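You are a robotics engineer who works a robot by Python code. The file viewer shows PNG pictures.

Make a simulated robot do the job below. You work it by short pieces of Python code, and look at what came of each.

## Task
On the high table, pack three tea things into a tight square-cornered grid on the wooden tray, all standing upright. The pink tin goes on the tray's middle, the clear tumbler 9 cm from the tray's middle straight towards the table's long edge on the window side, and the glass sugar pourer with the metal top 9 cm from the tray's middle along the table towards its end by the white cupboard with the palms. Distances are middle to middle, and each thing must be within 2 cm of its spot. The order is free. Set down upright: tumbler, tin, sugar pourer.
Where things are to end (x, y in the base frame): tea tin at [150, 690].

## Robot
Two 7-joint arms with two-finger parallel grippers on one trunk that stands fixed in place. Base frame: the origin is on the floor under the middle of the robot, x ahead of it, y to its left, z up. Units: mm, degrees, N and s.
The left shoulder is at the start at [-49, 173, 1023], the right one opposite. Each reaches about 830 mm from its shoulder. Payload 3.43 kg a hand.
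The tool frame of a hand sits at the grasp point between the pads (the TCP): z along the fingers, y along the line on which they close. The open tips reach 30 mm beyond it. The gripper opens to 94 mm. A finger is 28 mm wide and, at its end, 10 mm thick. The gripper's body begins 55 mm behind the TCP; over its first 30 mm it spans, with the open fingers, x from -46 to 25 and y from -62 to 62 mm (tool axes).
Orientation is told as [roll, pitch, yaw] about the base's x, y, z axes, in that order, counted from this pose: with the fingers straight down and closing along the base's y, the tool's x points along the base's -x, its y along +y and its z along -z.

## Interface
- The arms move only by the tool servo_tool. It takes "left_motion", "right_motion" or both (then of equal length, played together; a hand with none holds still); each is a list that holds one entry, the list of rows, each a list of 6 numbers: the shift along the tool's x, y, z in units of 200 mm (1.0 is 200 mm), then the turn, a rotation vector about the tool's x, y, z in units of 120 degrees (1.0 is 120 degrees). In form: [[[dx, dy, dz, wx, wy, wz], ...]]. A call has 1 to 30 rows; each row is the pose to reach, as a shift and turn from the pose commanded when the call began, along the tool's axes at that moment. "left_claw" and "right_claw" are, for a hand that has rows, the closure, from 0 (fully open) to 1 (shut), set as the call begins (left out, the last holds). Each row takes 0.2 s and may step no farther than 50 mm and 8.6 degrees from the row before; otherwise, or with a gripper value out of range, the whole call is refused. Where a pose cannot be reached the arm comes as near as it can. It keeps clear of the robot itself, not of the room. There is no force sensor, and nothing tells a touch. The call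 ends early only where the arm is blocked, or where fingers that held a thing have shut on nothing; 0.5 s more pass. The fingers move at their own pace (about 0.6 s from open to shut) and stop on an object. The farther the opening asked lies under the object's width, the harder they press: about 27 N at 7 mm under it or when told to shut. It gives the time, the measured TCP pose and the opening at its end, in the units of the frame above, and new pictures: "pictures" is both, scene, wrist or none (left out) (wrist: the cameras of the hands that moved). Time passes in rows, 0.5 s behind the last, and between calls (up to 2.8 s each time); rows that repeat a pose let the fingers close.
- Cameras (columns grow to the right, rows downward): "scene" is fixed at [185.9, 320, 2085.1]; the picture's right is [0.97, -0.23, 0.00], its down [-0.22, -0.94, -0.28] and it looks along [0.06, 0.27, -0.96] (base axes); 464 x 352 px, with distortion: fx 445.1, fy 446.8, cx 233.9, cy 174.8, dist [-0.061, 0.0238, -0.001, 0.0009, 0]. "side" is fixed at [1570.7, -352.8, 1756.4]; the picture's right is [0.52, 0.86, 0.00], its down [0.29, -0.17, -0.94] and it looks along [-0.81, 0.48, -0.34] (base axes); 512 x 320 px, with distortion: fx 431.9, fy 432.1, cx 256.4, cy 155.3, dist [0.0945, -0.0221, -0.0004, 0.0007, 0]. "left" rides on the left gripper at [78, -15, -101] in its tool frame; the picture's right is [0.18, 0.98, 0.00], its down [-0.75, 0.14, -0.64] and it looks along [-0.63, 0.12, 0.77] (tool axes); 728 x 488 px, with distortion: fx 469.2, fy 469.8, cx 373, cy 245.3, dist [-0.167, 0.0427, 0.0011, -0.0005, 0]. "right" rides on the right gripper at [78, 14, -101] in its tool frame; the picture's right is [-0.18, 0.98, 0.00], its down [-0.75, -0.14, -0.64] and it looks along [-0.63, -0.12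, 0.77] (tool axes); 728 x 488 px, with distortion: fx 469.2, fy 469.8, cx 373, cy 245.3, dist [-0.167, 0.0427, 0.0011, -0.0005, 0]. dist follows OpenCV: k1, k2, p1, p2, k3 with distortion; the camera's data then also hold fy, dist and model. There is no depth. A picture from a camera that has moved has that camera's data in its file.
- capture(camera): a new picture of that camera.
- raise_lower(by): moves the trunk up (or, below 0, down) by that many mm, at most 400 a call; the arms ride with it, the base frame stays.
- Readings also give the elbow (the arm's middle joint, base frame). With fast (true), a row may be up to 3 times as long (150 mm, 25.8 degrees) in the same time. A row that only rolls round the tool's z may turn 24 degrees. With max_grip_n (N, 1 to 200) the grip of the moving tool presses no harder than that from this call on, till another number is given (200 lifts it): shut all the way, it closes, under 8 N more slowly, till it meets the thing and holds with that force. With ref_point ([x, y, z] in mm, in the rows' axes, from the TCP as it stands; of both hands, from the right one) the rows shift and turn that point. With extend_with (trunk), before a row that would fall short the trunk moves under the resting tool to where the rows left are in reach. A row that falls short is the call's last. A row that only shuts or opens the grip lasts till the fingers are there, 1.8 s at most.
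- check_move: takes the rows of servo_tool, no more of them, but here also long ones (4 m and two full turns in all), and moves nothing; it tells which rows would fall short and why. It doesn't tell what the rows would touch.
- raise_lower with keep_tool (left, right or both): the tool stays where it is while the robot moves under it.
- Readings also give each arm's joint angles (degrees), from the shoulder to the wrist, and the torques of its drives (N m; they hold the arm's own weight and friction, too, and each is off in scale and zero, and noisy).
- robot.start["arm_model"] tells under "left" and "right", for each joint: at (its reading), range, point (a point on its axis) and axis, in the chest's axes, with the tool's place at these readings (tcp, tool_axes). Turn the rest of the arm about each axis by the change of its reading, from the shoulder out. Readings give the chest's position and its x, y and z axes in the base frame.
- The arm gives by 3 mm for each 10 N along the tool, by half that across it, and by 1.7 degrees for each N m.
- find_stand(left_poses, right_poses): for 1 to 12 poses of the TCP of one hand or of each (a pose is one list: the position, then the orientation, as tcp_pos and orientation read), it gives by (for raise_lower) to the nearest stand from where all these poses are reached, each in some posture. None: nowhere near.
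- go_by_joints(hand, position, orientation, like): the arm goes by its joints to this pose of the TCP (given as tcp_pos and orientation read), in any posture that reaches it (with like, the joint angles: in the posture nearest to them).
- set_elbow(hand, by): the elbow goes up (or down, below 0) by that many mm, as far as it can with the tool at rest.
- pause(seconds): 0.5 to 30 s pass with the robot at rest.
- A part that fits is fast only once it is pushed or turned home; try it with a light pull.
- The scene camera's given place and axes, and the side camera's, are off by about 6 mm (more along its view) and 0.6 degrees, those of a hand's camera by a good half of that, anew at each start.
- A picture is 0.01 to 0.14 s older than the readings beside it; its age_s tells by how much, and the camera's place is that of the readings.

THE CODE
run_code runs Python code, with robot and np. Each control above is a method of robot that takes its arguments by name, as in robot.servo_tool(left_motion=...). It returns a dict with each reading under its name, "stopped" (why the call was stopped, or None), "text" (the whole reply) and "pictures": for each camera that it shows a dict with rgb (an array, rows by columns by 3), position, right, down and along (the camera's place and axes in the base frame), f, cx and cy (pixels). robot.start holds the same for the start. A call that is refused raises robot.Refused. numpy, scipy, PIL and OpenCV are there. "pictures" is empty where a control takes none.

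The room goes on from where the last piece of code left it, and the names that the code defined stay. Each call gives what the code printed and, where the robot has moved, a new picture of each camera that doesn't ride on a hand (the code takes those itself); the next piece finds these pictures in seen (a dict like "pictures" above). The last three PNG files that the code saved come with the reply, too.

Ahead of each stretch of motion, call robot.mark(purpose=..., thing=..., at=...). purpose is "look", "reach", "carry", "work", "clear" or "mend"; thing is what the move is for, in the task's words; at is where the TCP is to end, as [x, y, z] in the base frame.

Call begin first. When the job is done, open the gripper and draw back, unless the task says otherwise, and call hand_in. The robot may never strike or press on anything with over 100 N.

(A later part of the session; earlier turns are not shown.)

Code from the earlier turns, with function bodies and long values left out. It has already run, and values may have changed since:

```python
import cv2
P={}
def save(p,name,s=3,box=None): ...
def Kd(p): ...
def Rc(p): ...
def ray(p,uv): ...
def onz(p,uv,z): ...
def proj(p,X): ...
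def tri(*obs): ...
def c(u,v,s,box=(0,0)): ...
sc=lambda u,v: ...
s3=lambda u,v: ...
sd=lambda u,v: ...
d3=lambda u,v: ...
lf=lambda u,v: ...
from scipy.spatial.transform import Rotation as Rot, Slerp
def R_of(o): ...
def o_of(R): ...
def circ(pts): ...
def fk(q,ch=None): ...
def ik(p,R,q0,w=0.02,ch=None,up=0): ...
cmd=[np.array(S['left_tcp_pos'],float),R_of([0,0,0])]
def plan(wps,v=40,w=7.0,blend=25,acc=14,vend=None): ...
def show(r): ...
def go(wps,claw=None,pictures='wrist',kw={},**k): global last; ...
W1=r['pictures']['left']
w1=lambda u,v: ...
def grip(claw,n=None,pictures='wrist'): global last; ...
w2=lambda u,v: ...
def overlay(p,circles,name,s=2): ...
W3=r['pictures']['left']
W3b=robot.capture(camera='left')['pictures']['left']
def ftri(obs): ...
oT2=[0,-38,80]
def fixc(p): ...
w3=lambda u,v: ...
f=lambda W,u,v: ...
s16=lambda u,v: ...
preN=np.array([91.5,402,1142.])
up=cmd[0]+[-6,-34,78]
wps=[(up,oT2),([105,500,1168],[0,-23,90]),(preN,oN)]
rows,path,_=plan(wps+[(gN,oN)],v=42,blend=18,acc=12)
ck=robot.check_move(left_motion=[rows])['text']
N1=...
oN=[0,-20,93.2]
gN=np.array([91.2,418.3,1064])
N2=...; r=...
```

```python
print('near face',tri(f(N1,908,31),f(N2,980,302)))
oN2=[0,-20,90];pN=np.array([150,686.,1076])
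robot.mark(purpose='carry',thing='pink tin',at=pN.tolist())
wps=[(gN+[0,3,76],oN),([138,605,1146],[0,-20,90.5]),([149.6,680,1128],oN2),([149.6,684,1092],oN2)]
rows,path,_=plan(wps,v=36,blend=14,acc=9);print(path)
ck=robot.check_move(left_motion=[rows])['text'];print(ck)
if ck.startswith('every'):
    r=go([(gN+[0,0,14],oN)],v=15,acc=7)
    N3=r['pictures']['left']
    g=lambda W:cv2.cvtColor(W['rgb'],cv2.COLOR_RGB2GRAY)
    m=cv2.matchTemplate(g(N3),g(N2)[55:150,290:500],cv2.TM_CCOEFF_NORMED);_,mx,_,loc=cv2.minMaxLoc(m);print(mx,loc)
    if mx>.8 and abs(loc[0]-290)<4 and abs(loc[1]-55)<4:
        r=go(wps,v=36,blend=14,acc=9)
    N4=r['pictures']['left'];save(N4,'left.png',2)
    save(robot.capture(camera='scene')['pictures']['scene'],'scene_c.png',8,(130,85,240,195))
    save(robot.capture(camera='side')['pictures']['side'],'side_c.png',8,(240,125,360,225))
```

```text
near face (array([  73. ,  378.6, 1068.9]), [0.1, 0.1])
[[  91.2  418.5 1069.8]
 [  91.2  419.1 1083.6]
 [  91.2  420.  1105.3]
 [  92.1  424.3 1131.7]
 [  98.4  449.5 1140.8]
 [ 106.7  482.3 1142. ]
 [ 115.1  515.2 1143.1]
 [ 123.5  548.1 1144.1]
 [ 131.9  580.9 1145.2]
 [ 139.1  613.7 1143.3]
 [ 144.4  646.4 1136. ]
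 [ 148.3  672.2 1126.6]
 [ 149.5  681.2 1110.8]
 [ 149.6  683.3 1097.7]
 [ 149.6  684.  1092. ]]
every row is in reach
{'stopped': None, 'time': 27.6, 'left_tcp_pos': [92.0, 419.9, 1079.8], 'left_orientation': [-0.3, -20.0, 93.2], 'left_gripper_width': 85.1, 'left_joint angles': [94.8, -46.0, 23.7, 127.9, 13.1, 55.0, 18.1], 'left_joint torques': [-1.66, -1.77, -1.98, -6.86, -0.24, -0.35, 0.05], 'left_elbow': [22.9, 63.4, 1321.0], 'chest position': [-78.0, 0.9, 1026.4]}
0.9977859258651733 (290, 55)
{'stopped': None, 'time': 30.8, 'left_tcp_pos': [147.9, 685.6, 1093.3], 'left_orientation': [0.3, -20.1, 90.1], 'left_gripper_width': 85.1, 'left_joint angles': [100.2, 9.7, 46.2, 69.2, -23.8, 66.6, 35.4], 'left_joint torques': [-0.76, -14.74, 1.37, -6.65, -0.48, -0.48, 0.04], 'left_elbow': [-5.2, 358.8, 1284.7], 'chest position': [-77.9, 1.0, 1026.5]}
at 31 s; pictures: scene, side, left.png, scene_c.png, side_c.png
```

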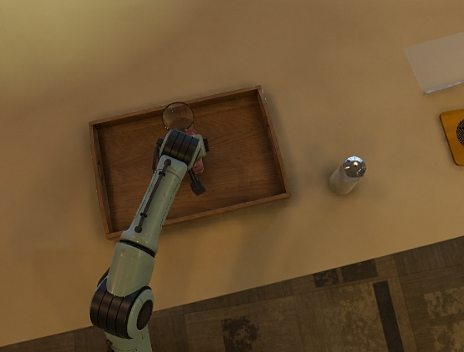

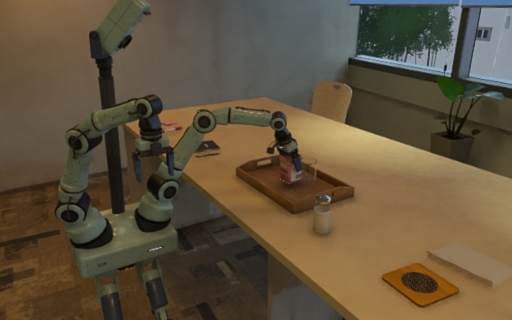

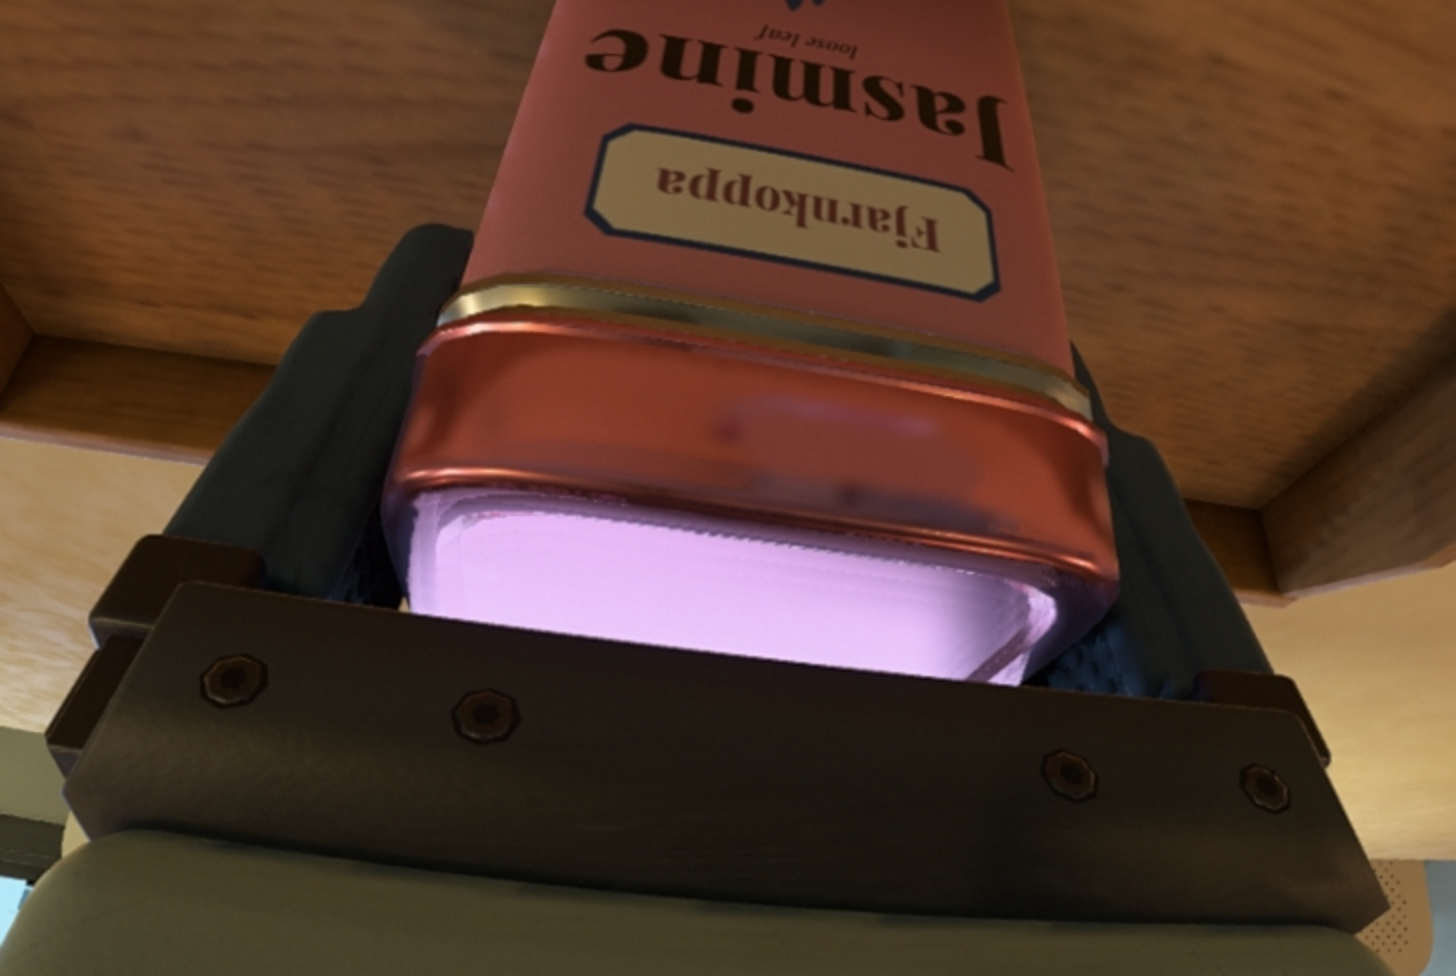

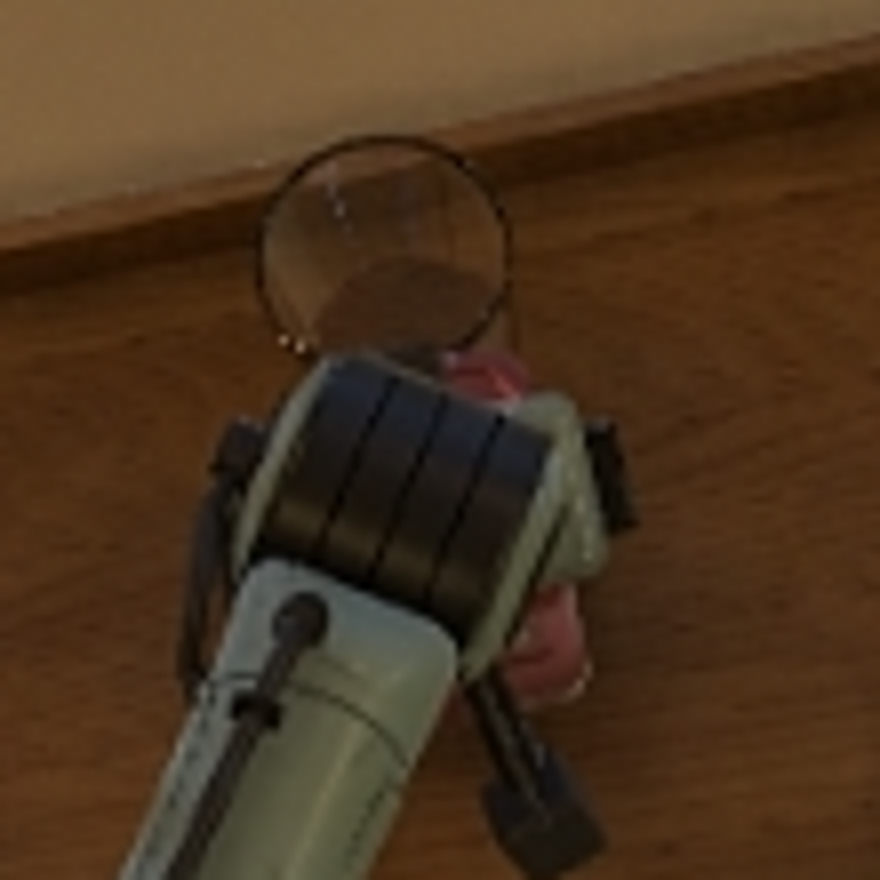

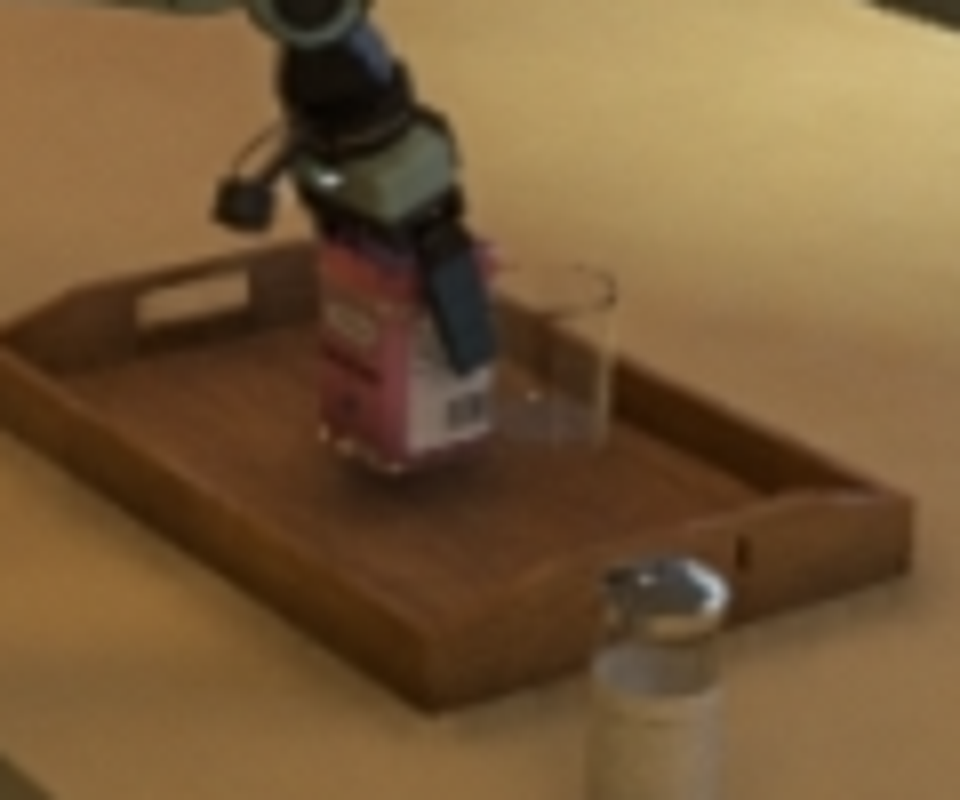

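```python
print('tray inner corners',onz(*f(N4,35,335),992),onz(*f(N4,1260,510),992))
r=go([([151,686.3,1072.3],oN2)],v=8,acc=3)
N5=r['pictures']['left']
m=cv2.matchTemplate(g(N5),g(N2)[55:150,290:500],cv2.TM_CCOEFF_NORMED);print(cv2.minMaxLoc(m)[1::2])
# pourer from the earlier wrist pictures
print('cap',tri(f(W3,174,432),f(W1,628,572),sc(1228,162)),tri(f(W3,174,432),f(W1,628,572)))
overlay(fixc(W3),[(522,549,1103,26.5),(522,549,1093,26.5),(522,549,1060,30),(522,549,986,30)],'left.png')
overlay(fixc(W1),[(522,549,1103,26.5),(522,549,1093,26.5),(522,549,1060,30),(522,549,986,30)],'left1.png')
```

```text
tray inner corners [362.5 828.9 992. ] [-64.  825.9 992. ]
{'stopped': None, 'time': 32.1, 'left_tcp_pos': [150.8, 687.3, 1075.9], 'left_orientation': [0.3, -20.1, 90.1], 'left_gripper_width': 85.1, 'left_joint angles': [99.4, 10.5, 45.5, 71.7, -24.9, 63.7, 36.7], 'left_joint torques': [-0.99, -13.01, 1.64, -4.98, 0.05, -0.33, -0.02], 'left_elbow': [-0.7, 360.3, 1284.5], 'chest position': [-78.1, 0.6, 1026.5]}
(0.9912399053573608, (290, 55))
cap (array([ 526.1,  551.3, 1103.4]), [0.5, 0.8, 0.6]) (array([ 524.7,  550.8, 1103.6]), [0.6, 0.6])
at 32 s; pictures: scene, side, left.png, left1.png
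```

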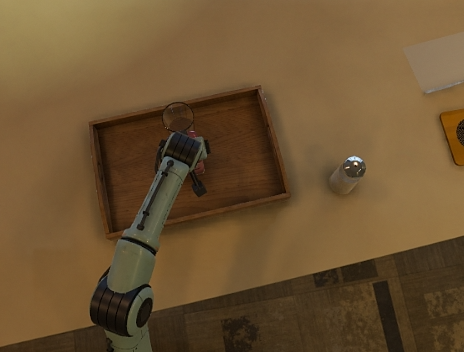

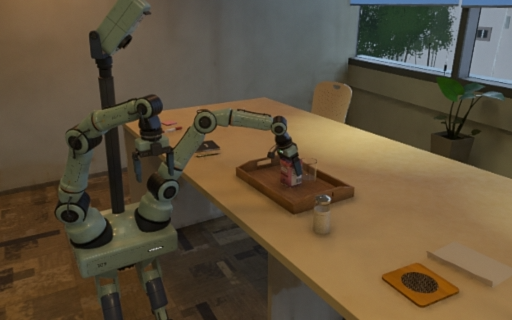

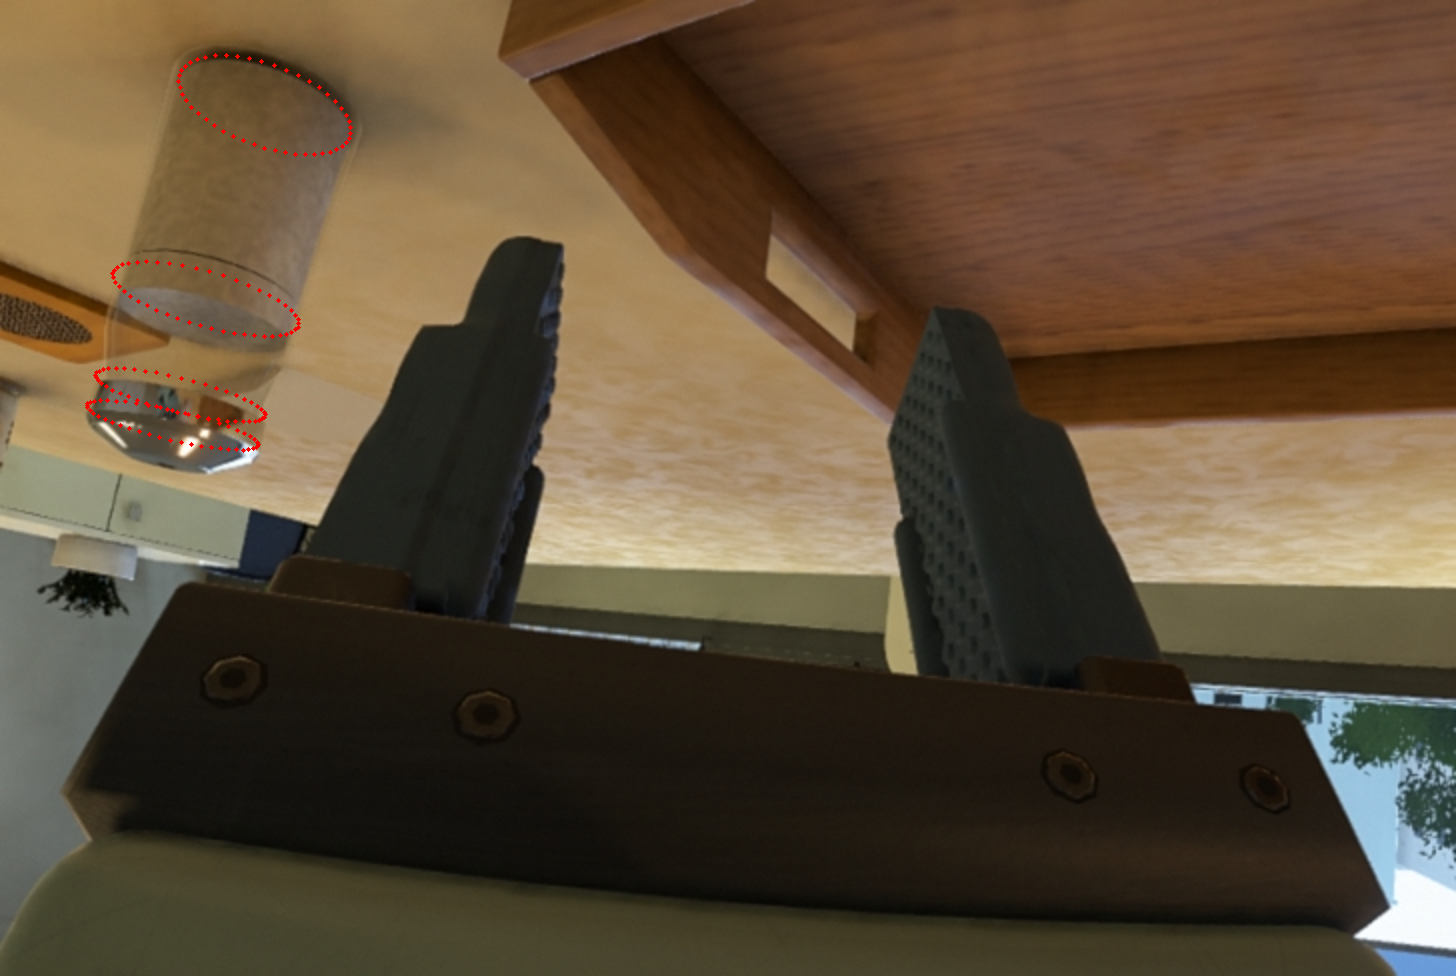

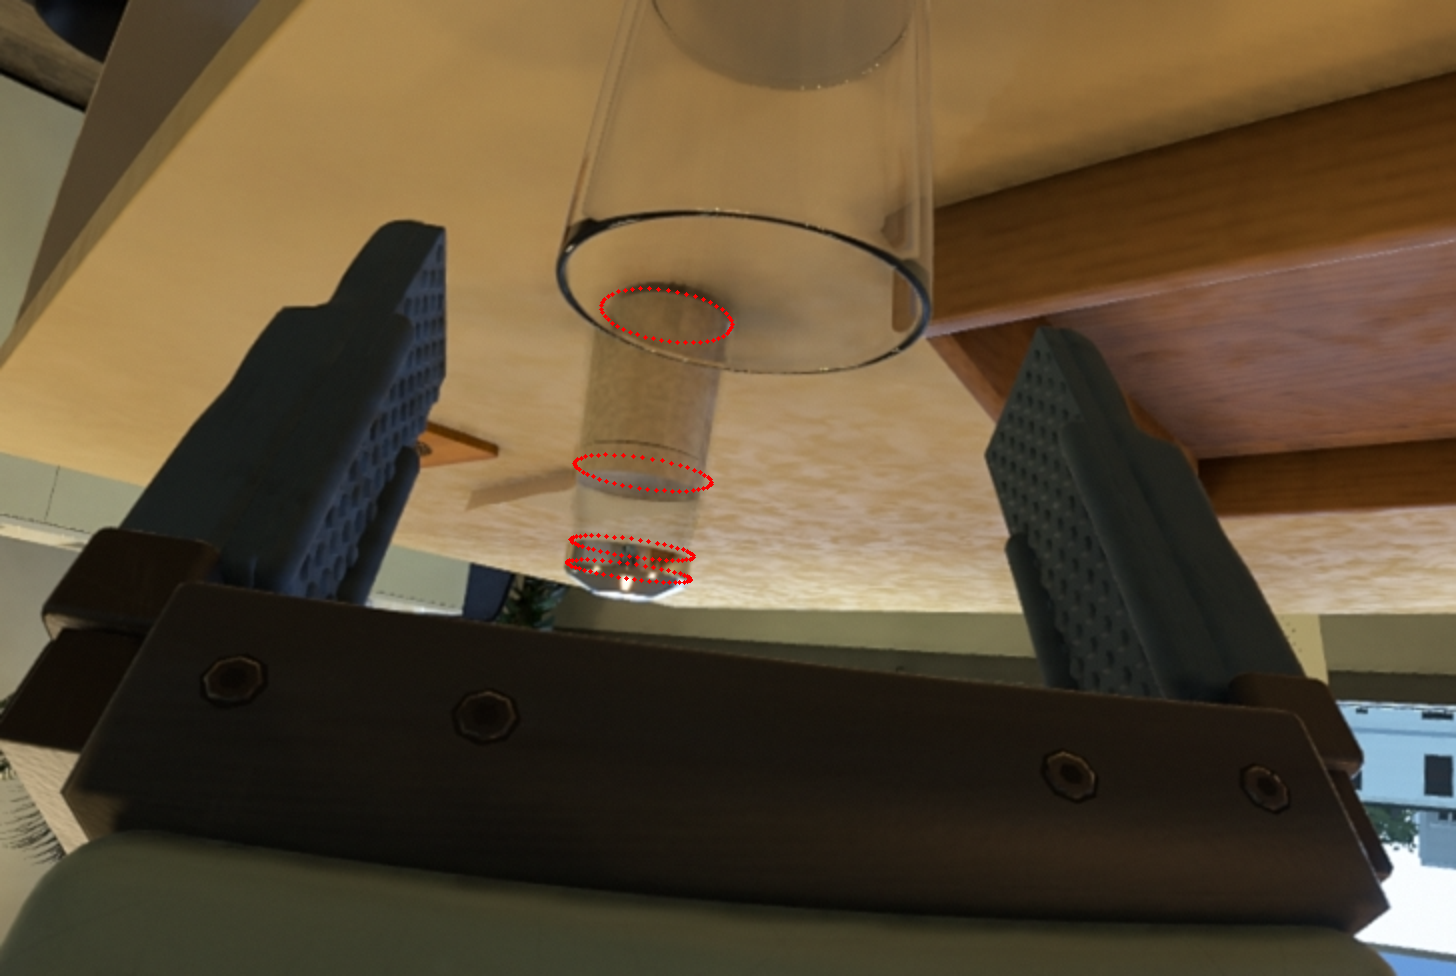

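```python
Rm=R_of([0.3,-20.1,90.1]);pm=np.array([147.9,685.6,1093.3])
X,_=tri((P['scene'],c(545,815,8,(130,85))),(P['side'],c(243,203,8,(240,125))));camc=Rm.T@(X-pm);print('camera box centre',camc,_)
def box(x,y,z,st=4):
    return np.stack(np.meshgrid(*[np.linspace(a,b,max(2,int(abs(b-a)/st)+1)) for a,b in (x,y,z)]),-1).reshape(-1,3)
def hand(w):
    L=[box((-46,25),(-64,64),(-85,-55)),box((-40,40),(-58,58),(-125,-85))]
    for s in(-1,1):
        L+=[box((-14,14),(s*w/2,s*(w/2+10)),(8,30)),box((-14,14),(s*(w/2-3),s*(w/2+18)),(-55,8))]
    L.append(box((-20,20),(-20,20),(-20,20))+[86,-16,-111])
    return np.vstack(L)
def clear(p,o,w):
    X=hand(w)@R_of(o).T+p
    d=np.maximum(np.abs(X[:,:2]-[151,687])-28,0);dh=np.maximum(np.linalg.norm(d,axis=1)-12,0)
    a=np.hypot(dh,np.maximum(X[:,2]-1106,0)).min()
    b=np.hypot(np.maximum(np.linalg.norm(X[:,:2]-[150,777],axis=1)-39,0),np.maximum(X[:,2]-1082,0)).min()
    return round(min(a,b))
for t in (36,40):
  for z0 in (1060,1075,1085,1095):
    out=[]
    for yaw in (0,15,25,35,50,120,135,150):
        o=[0,-t,yaw];p=np.array([240.5,687,z0+10])-17*R_of(o)[:,2]
        out.append((yaw,clear(p,o,76)))
    print(t,z0,out)
q=np.array(last['left_joint angles'])
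for t in (33,36,40):
  for p,yaw in [([524,550.5,1088],35),([524,550.5,1130],35),([480,565,1170],32),([240.5,687,1098],15),([240.5,687,1170],15),([240.5,687,1070],135)]:
    o=[0,-t,yaw];qq,e=ik(np.array(p)-17*R_of(o)[:,2],R_of(o),q,up=.01);print(t,p,yaw,qq,round(e,1),fk(qq)[2][3])
save(cv2.normalize(W3b['rgb'][10:250,30:200],None,0,255,cv2.NORM_MINMAX),'left.png',4)
```

```text
camera box centre [  86.2  -14.8 -119.3] [4.6, 4.6]
36 1060 [(0, 3), (15, 0), (25, 0), (35, 0), (50, 0), (120, 0), (135, 2), (150, 9)]
36 1075 [(0, 15), (15, 6), (25, 0), (35, 0), (50, 0), (120, 0), (135, 2), (150, 9)]
36 1085 [(0, 20), (15, 12), (25, 6), (35, 0), (50, 0), (120, 0), (135, 2), (150, 9)]
36 1095 [(0, 26), (15, 18), (25, 11), (35, 4), (50, 0), (120, 0), (135, 2), (150, 9)]
40 1060 [(0, 0), (15, 0), (25, 0), (35, 0), (50, 0), (120, 0), (135, 2), (150, 9)]
40 1075 [(0, 9), (15, 3), (25, 0), (35, 0), (50, 0), (120, 0), (135, 2), (150, 9)]
40 1085 [(0, 16), (15, 10), (25, 4), (35, 0), (50, 0), (120, 0), (135, 2), (150, 9)]
40 1095 [(0, 24), (15, 16), (25, 10), (35, 3), (50, 0), (120, 0), (135, 2), (150, 9)]
33 [524, 550.5, 1088] 35 [ 31.8  37.3  29.6  29.9 -43.8  69.5  12.7] 0.1 [ 170.1  350.5 1185.3]
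33 [524, 550.5, 1130] 35 [ 25.9  41.4  32.1  13.4 -48.6  78.1   7.1] 8.3 [ 192.7  331.2 1172.6]
33 [480, 565, 1170] 32 [ 30.4  36.1  35.3  13.6 -45.9  82.9   0.4] 5.5 [ 169.4  342.4 1194.5]
33 [240.5, 687, 1098] 15 [108.9  21.   64.2  59.2  -2.9  65.3 -45.9] 0.0 [ -31.   400.8 1254.1]
33 [240.5, 687, 1170] 15 [ 95.4  23.1  58.7  37.1  -8.4  82.4 -41.8] 0.1 [  -4.1  410.5 1240.4]
33 [240.5, 687, 1070] 135 [ 48.   32.7  16.9  33.7 -54.3  96.7  89.1] 0.1 [ 117.4  396.  1191.7]
36 [524, 550.5, 1088] 35 [ 35.5  32.7  30.8  40.7 -44.4  62.   16.9] 0.1 [ 149.4  356.7 1203.8]
36 [524, 550.5, 1130] 35 [ 27.2  39.6  31.2  17.6 -47.3  75.    8.7] 0.5 [ 185.3  335.8 1179.4]
36 [480, 565, 1170] 32 [ 35.9  30.8  35.9  26.1 -42.7  75.8   4.4] 0.2 [ 143.2  352.9 1214. ]
36 [240.5, 687, 1098] 15 [114.2  21.   68.7  62.7  -0.5  61.5 -47.8] 0.0 [ -40.9  397.7 1257.6]
36 [240.5, 687, 1170] 15 [102.6  21.4  62.5  43.4  -3.8  76.9 -43.6] 0.0 [ -17.9  403.3 1250.2]
36 [240.5, 687, 1070] 135 [ 47.2  32.   16.3  36.5 -56.8  95.8  91.1] 0.1 [ 117.7  393.1 1195.2]
40 [524, 550.5, 1088] 35 [ 39.4  28.8  32.7  50.5 -46.8  53.8  21.7] 0.0 [ 130.3  360.4 1219.3]
40 [524, 550.5, 1130] 35 [ 34.6  30.8  32.4  38.3 -46.2  62.6  16.6] 0.1 [ 145.2  351.1 1213.7]
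40 [480, 565, 1170] 32 [ 44.4  24.5  40.   41.6 -41.5  65.    9.4] 0.1 [ 109.   359.7 1237.3]
40 [240.5, 687, 1098] 15 [121.2  22.1  76.   67.    1.   56.6 -49.7] 0.0 [ -56.3  396.1 1259.1]
40 [240.5, 687, 1170] 15 [111.6  20.1  68.4  50.3   1.3  70.7 -46.3] 0.0 [ -33.   395.2 1259.5]
40 [240.5, 687, 1070] 135 [ 46.1  31.4  15.6  39.8 -60.2  95.1  93.5] 0.1 [ 118.8  389.7 1198.4]
at 32 s; pictures: left.png
```

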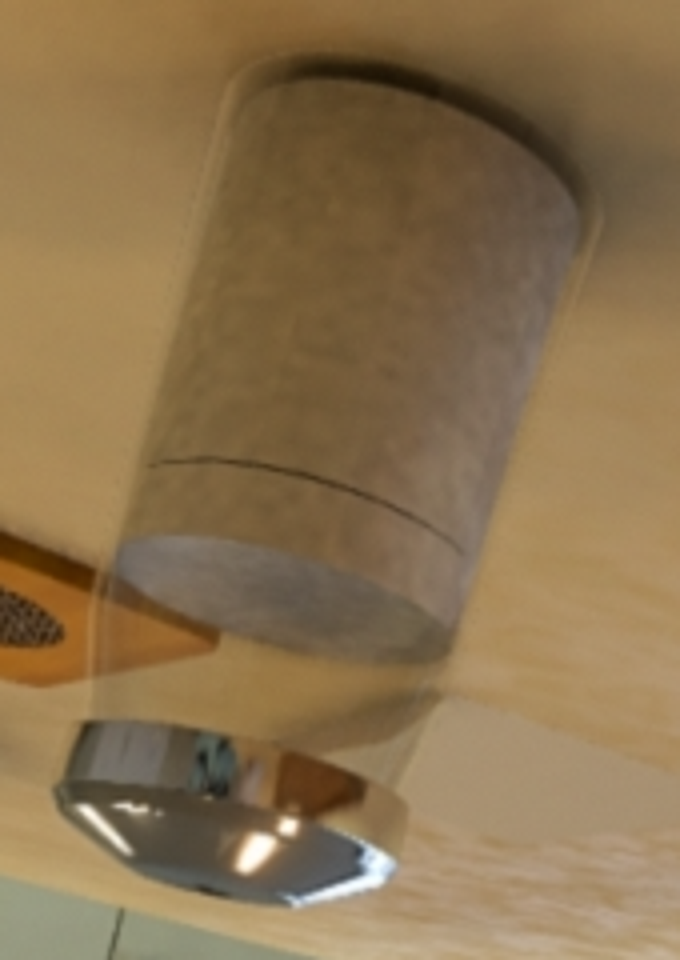

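```python
oP=[0,-38,35];axP=np.array([524,550.5,1080.]);gP=axP-17*R_of(oP)[:,2];preP=gP-60*R_of(oP)[:,2]
oP2=[0,-38,3];pP=np.array([240.5,687,1090.])-17*R_of(oP2)[:,2]
print(clear(pP,oP2,76),clear(pP,oP2,94))
up=cmd[0]+[0,-10,92]
wps=[(up,oN2),([330,590,1172],[0,-29,62]),(preP,oP)]
carry=[(gP+[-10,-3,50],oP),([440,572,1184],[0,-38,30]),([275,682,1184],[0,-38,6]),(pP+[0,0,60],oP2),(pP,oP2)]
allw=wps+[(gP,oP)]+carry
rows=[np.r_[(np.array(p)-cmd[0])@cmd[1]/200,np.degrees(Rot.from_matrix(cmd[1].T@R_of(o)).as_rotvec())/120].tolist() for p,o in allw]
ck=robot.check_move(left_motion=[rows])['text'];print(ck)
print(plan(wps,v=42,blend=12,acc=12)[1])
if ck.startswith('every'):
    robot.mark(purpose='clear',thing='pink tin',at=up.tolist())
    grip(0,pictures=None)
    robot.mark(purpose='reach',thing='glass sugar pourer',at=gP.tolist())
    r=go(wps,v=42,blend=12,acc=12)
    Q1=r['pictures']['left']
    overlay(fixc(Q1),[(524,550.5,1106,26.7),(524,550.5,1095,26.7),(524,550.5,1075,29),(524,550.5,986,31.5)],'left.png')
```

```text
14 15
every row is in reach
[[ 151.   685.5 1079.7]
 [ 151.   683.5 1097.7]
 [ 151.   680.4 1126.4]
 [ 155.4  674.7 1159.8]
 [ 186.9  659.  1165.8]
 [ 222.6  641.8 1167.4]
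 [ 258.3  624.6 1168.9]
 [ 294.   607.3 1170.5]
 [ 329.8  590.3 1171. ]
 [ 365.6  574.7 1164.8]
 [ 401.4  559.3 1157.6]
 [ 436.   544.4 1150.6]
 [ 462.1  533.2 1145.3]
 [ 478.5  526.2 1142. ]
 [ 485.2  523.3 1140.7]]
{'stopped': None, 'time': 32.8, 'left_tcp_pos': [150.8, 686.2, 1072.1], 'left_orientation': [0.2, -20.1, 90.1], 'left_gripper_width': 93.8, 'left_joint angles': [99.5, 10.4, 45.5, 72.1, -24.8, 63.3, 36.7], 'left_joint torques': [-0.81, -13.88, 1.55, -6.34, -0.39, -0.14, 0.01], 'left_elbow': [-0.7, 360.3, 1284.5], 'chest position': [-78.0, 0.8, 1026.5]}
{'stopped': None, 'time': 36.3, 'left_tcp_pos': [484.1, 524.6, 1140.9], 'left_orientation': [0.2, -38.2, 35.1], 'left_gripper_width': 93.8, 'left_joint angles': [52.7, 27.1, 59.3, 54.8, -60.5, 64.5, 27.0], 'left_joint torques': [-3.37, -18.44, 4.21, -3.96, -0.4, -0.69, 0.03], 'left_elbow': [100.9, 377.0, 1229.2], 'chest position': [-78.0, 0.8, 1026.7]}
at 36 s; pictures: scene, side, left.png
```

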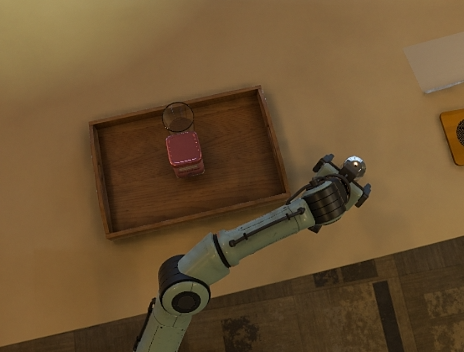

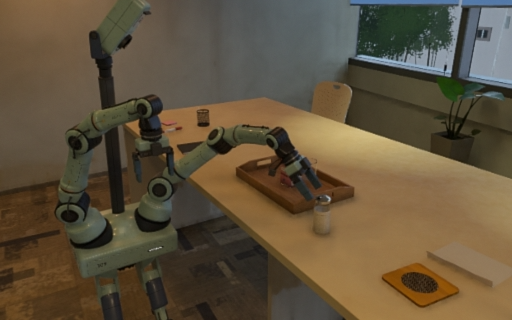

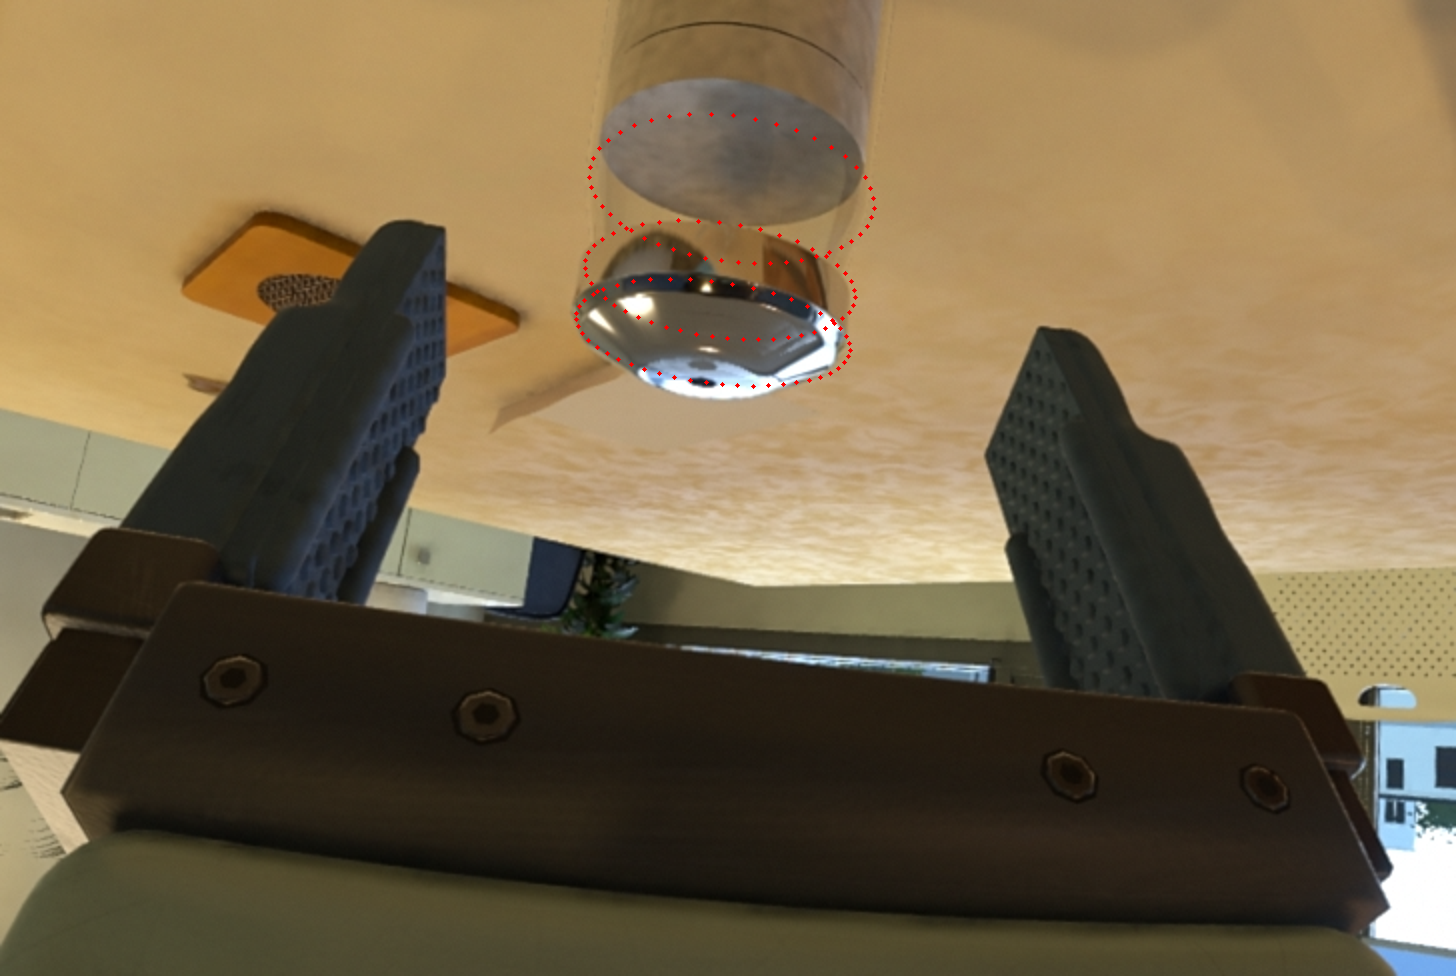

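```python
axP=np.array([524.8,549.6,1077.3]);gP=axP-17*R_of(oP)[:,2]
robot.mark(purpose='reach',thing='glass sugar pourer',at=gP.tolist())
r=go([(gP,oP)],claw=0.18,v=24,acc=9,pictures=None);print(gP)
if np.linalg.norm(np.array(r['left_tcp_pos'])-gP)<4.5 and not r['stopped']:
    r=grip(1);rP=r
    Q2=r['pictures']['left']
    overlay(fixc(Q2),[(524.4,550,1104,26.7),(524.4,550,1095,26.7),(524.4,550,1075,29),(524.4,550,986,31.5)],'left.png')
```

```text
{'stopped': None, 'time': 37.7, 'left_tcp_pos': [516.5, 544.5, 1092.3], 'left_orientation': [0.2, -38.2, 35.1], 'left_gripper_width': 77.0, 'left_joint angles': [47.2, 35.4, 55.1, 47.9, -64.3, 61.8, 25.4], 'left_joint torques': [-3.28, -20.19, 4.18, -3.65, -0.39, -0.69, 0.03], 'left_elbow': [133.9, 378.0, 1192.5], 'chest position': [-77.9, 0.8, 1026.7]}
[ 516.2  543.6 1090.7]
{'stopped': None, 'time': 39.1, 'left_tcp_pos': [516.8, 544.6, 1092.4], 'left_orientation': [0.3, -38.1, 35.0], 'left_gripper_width': 58.6, 'left_joint angles': [47.0, 35.5, 55.0, 47.5, -64.3, 62.1, 25.1], 'left_joint torques': [-3.49, -20.22, 4.34, -4.5, -0.31, -0.53, -0.03], 'left_elbow': [135.5, 383.0, 1192.0], 'chest position': [-77.8, 0.7, 1026.7]}
at 39 s; pictures: scene, side, left.png
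```

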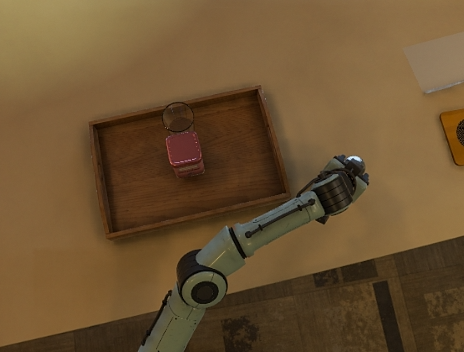

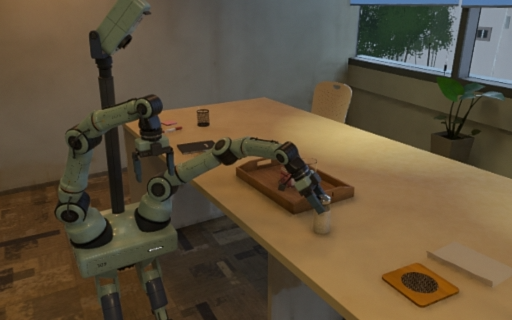

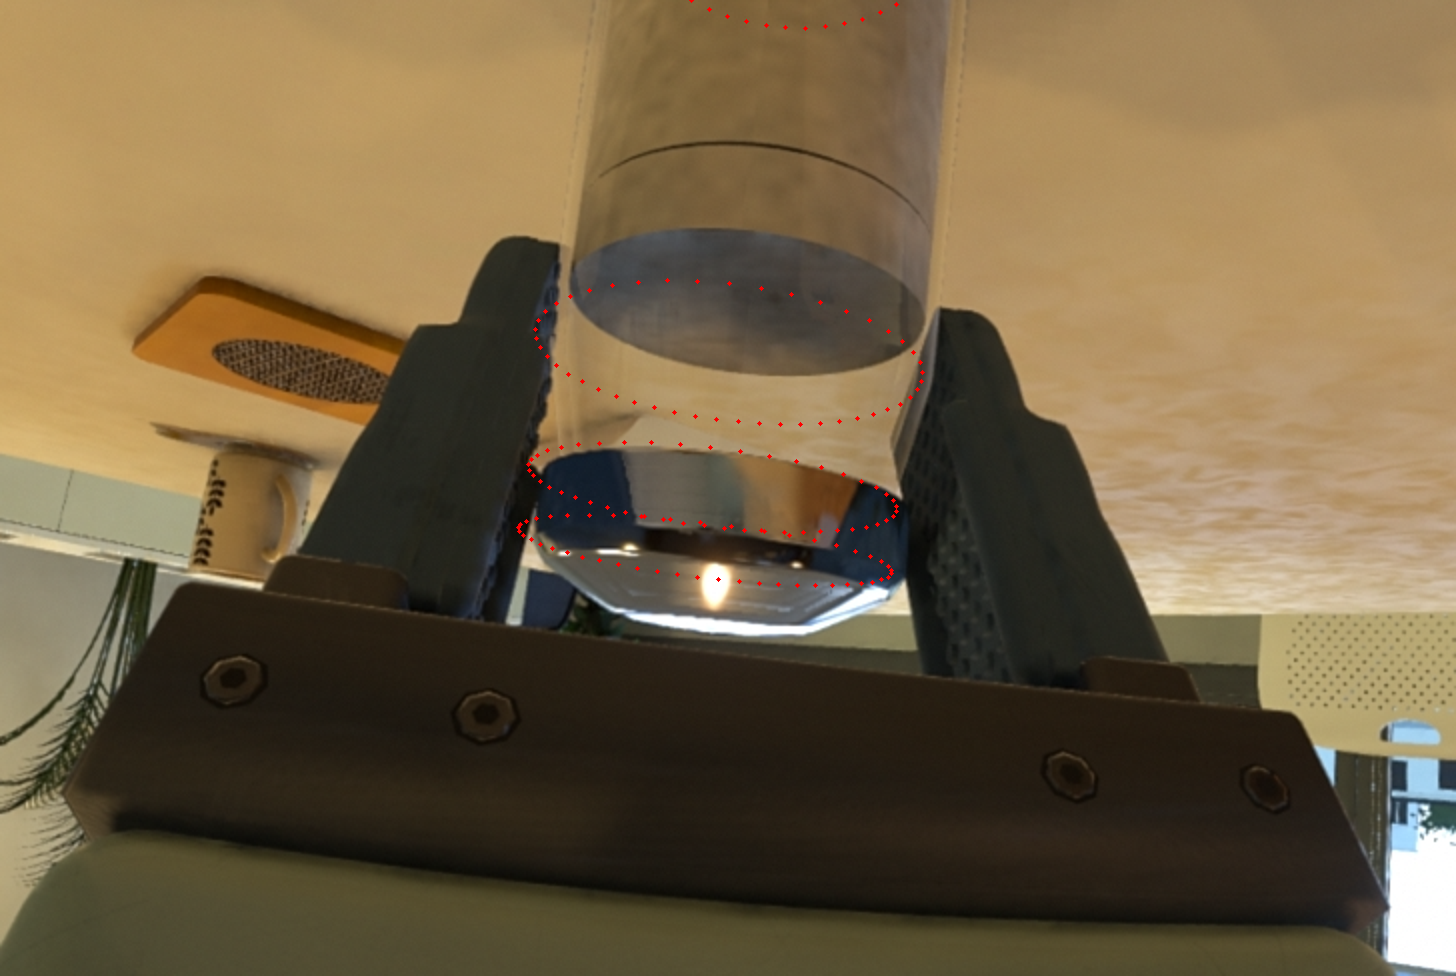

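```python
pP=np.array([231.0,686.3,1102.4]);print(clear(pP-[0,0,3],oP2,80))
wps=[(gP+[-10,-3,58],oP),([445,570,1182],[0,-38,30]),([262,680,1182],[0,-38,6]),(pP+[3,0,52],oP2),(pP+[0,0,17],oP2)]
rows,path,_=plan(wps,v=34,blend=14,acc=8);print(path)
ck=robot.check_move(left_motion=[rows])['text'];print(ck)
if ck.startswith('every'):
    robot.mark(purpose='carry',thing='glass sugar pourer',at=pP.tolist())
    r=go([(gP+[0,0,15],oP)],v=15,acc=7)
    Q3=r['pictures']['left']
    m=cv2.matchTemplate(g(Q3),g(Q2)[60:260,305:445],cv2.TM_CCOEFF_NORMED);_,mx,_,loc=cv2.minMaxLoc(m);print(mx,loc)
    if mx>.7 and abs(loc[0]-305)<4 and abs(loc[1]-60)<4:
        r=go(wps,v=34,blend=14,acc=8)
    Q4=r['pictures']['left'];save(Q4,'left.png',2)
    save(robot.capture(camera='scene')['pictures']['scene'],'scene_c.png',8,(130,85,270,195))
    save(robot.capture(camera='side')['pictures']['side'],'side_c.png',8,(240,115,360,225))
```

```text
11
[[ 515.3  543.3 1096. ]
 [ 513.2  542.7 1108.5]
 [ 509.5  541.8 1127.9]
 [ 499.1  544.4 1149.9]
 [ 474.8  555.7 1165.8]
 [ 448.3  568.8 1178.5]
 [ 420.8  584.5 1182. ]
 [ 393.   601.3 1182. ]
 [ 365.1  618.  1182. ]
 [ 337.3  634.8 1182. ]
 [ 309.4  651.5 1182. ]
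 [ 281.6  668.2 1181.8]
 [ 255.6  680.8 1173.9]
 [ 238.7  685.2 1155.1]
 [ 233.   686.2 1137.2]
 [ 231.5  686.3 1124.7]
 [ 231.   686.3 1119.4]]
every row is in reach
{'stopped': None, 'time': 40.3, 'left_tcp_pos': [516.9, 546.0, 1106.8], 'left_orientation': [0.1, -37.8, 35.1], 'left_gripper_width': 58.6, 'left_joint angles': [44.7, 35.8, 54.8, 43.2, -63.9, 64.9, 22.8], 'left_joint torques': [-4.24, -23.72, 4.87, -5.06, -0.54, -1.12, -0.02], 'left_elbow': [137.6, 375.5, 1191.5], 'chest position': [-77.6, 1.0, 1026.7]}
0.9859899878501892 (305, 60)
{'stopped': None, 'time': 44.0, 'left_tcp_pos': [228.7, 687.9, 1120.2], 'left_orientation': [0.3, -37.9, 2.9], 'left_gripper_width': 58.6, 'left_joint angles': [110.4, 38.1, 93.9, 51.3, -28.6, 75.3, -46.5], 'left_joint torques': [0.46, -17.7, 6.46, -4.46, 0.83, -0.8, -0.03], 'left_elbow': [-59.8, 443.4, 1199.3], 'chest position': [-77.7, 1.1, 1026.6]}
at 44 s; pictures: scene, side, left.png, scene_c.png, side_c.png
```

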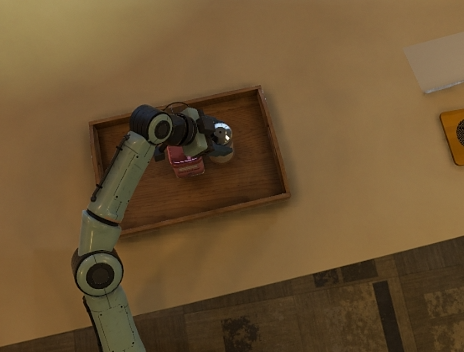

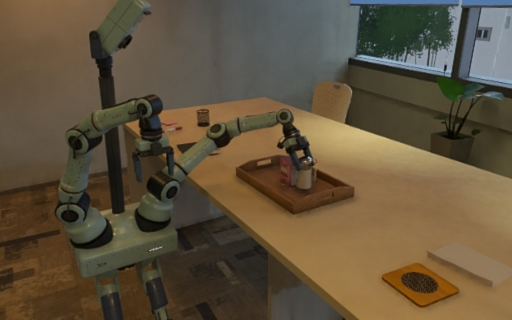

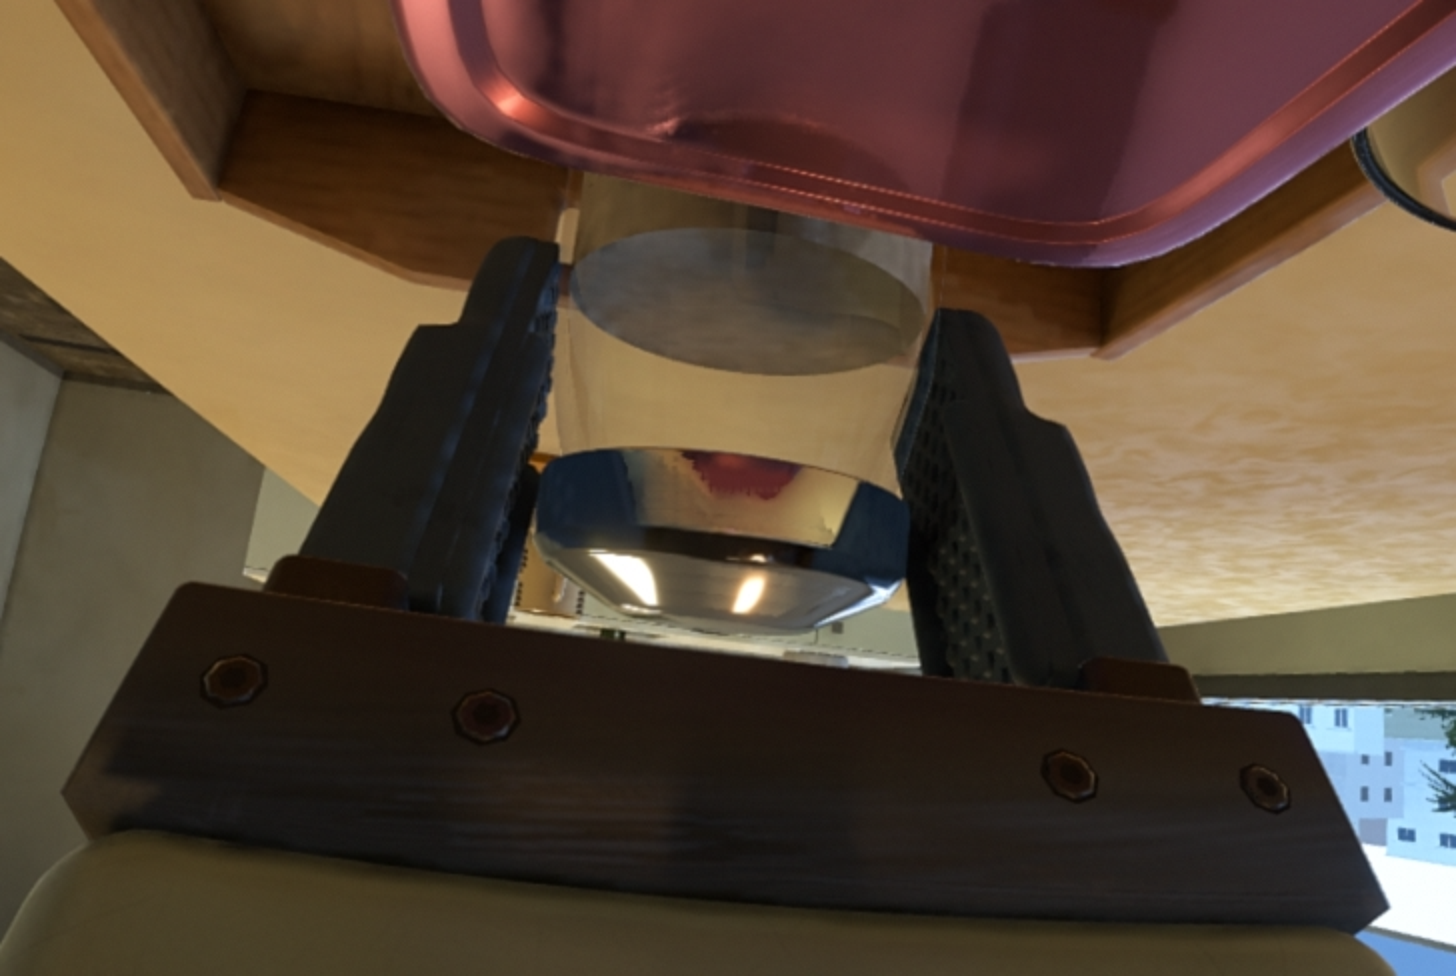

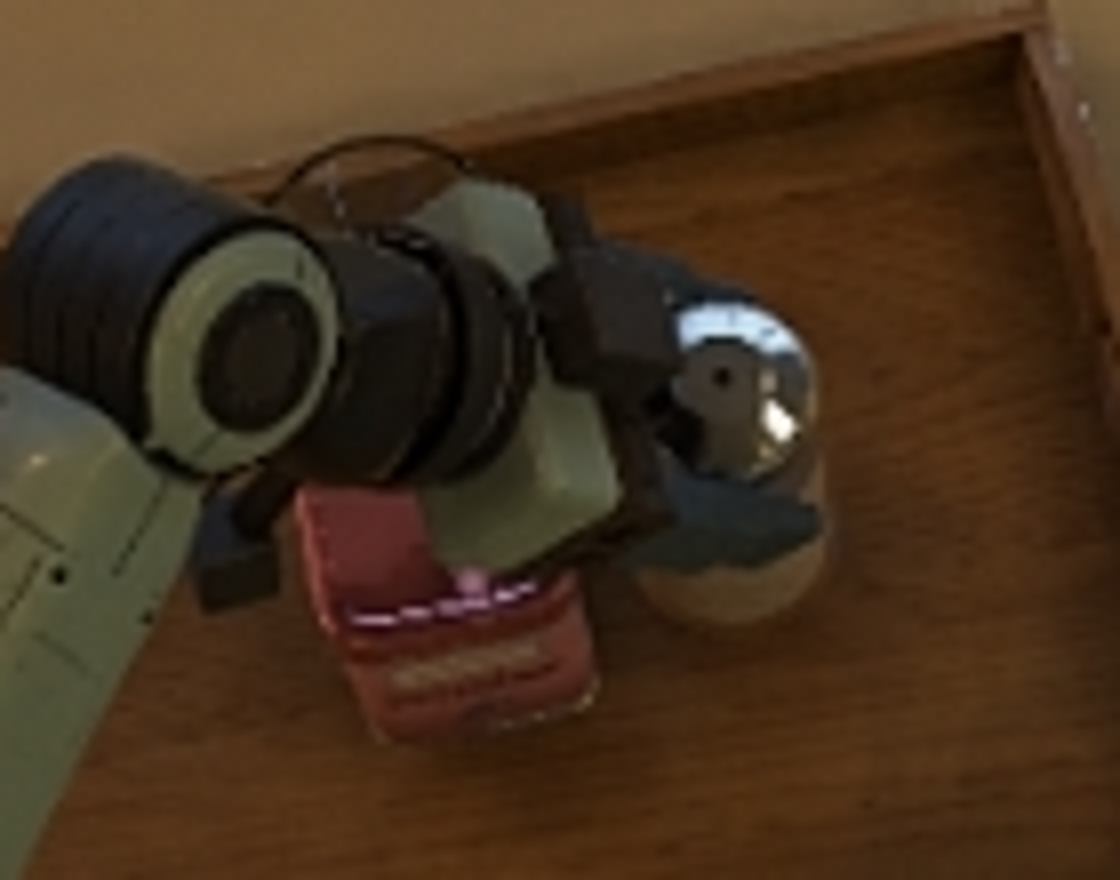

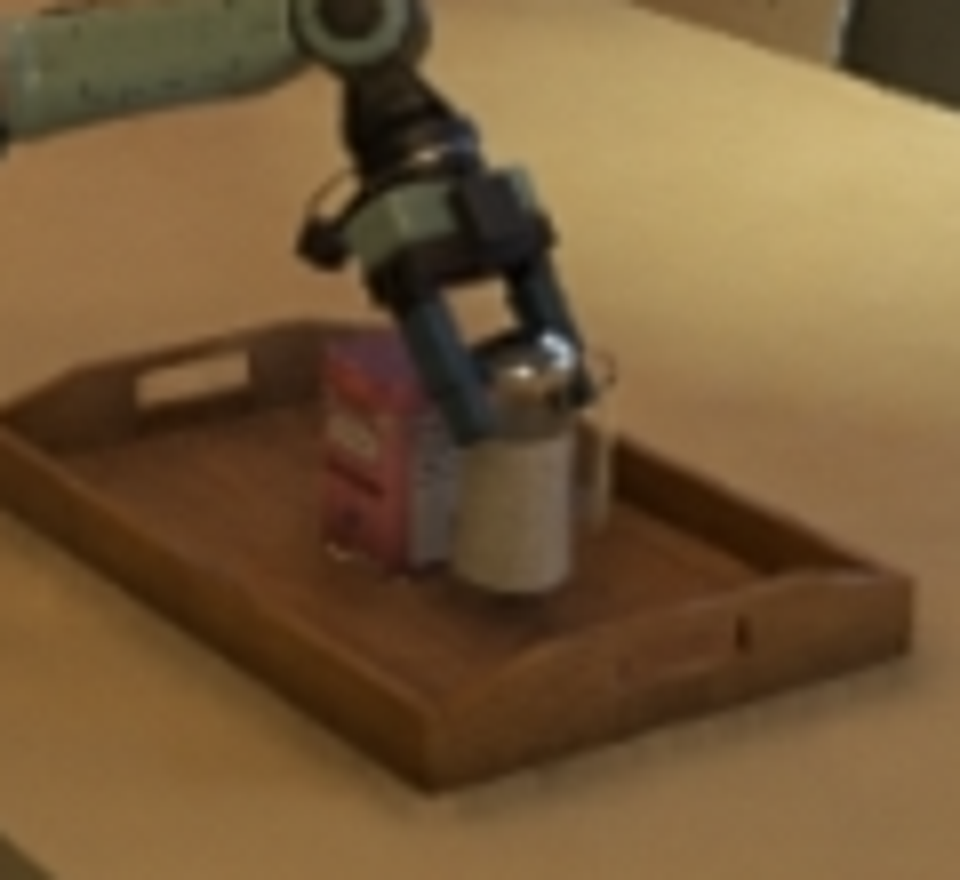

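```python
print('pourer hole now',onz(P['scene'],c(722,376,8,(130,85)),1116+28))
r=go([([232.3,685.8,1099.0],oP2)],v=8,acc=3)
Q5=r['pictures']['left'];save(np.vstack([Q4['rgb'][:350],Q5['rgb'][:350]]),'left.png',1.6)
```

```text
pourer hole now [ 240.2  690.2 1144. ]
{'stopped': None, 'time': 45.2, 'left_tcp_pos': [231.0, 686.4, 1099.9], 'left_orientation': [0.5, -38.0, 2.8], 'left_gripper_width': 58.6, 'left_joint angles': [112.7, 39.0, 94.2, 56.3, -28.4, 71.3, -46.4], 'left_joint torques': [0.75, -16.12, 6.4, -3.45, 0.8, -0.58, -0.03], 'left_elbow': [-71.0, 448.0, 1196.6], 'chest position': [-77.9, 1.0, 1026.6]}
at 45 s; pictures: scene, side, left.png
```

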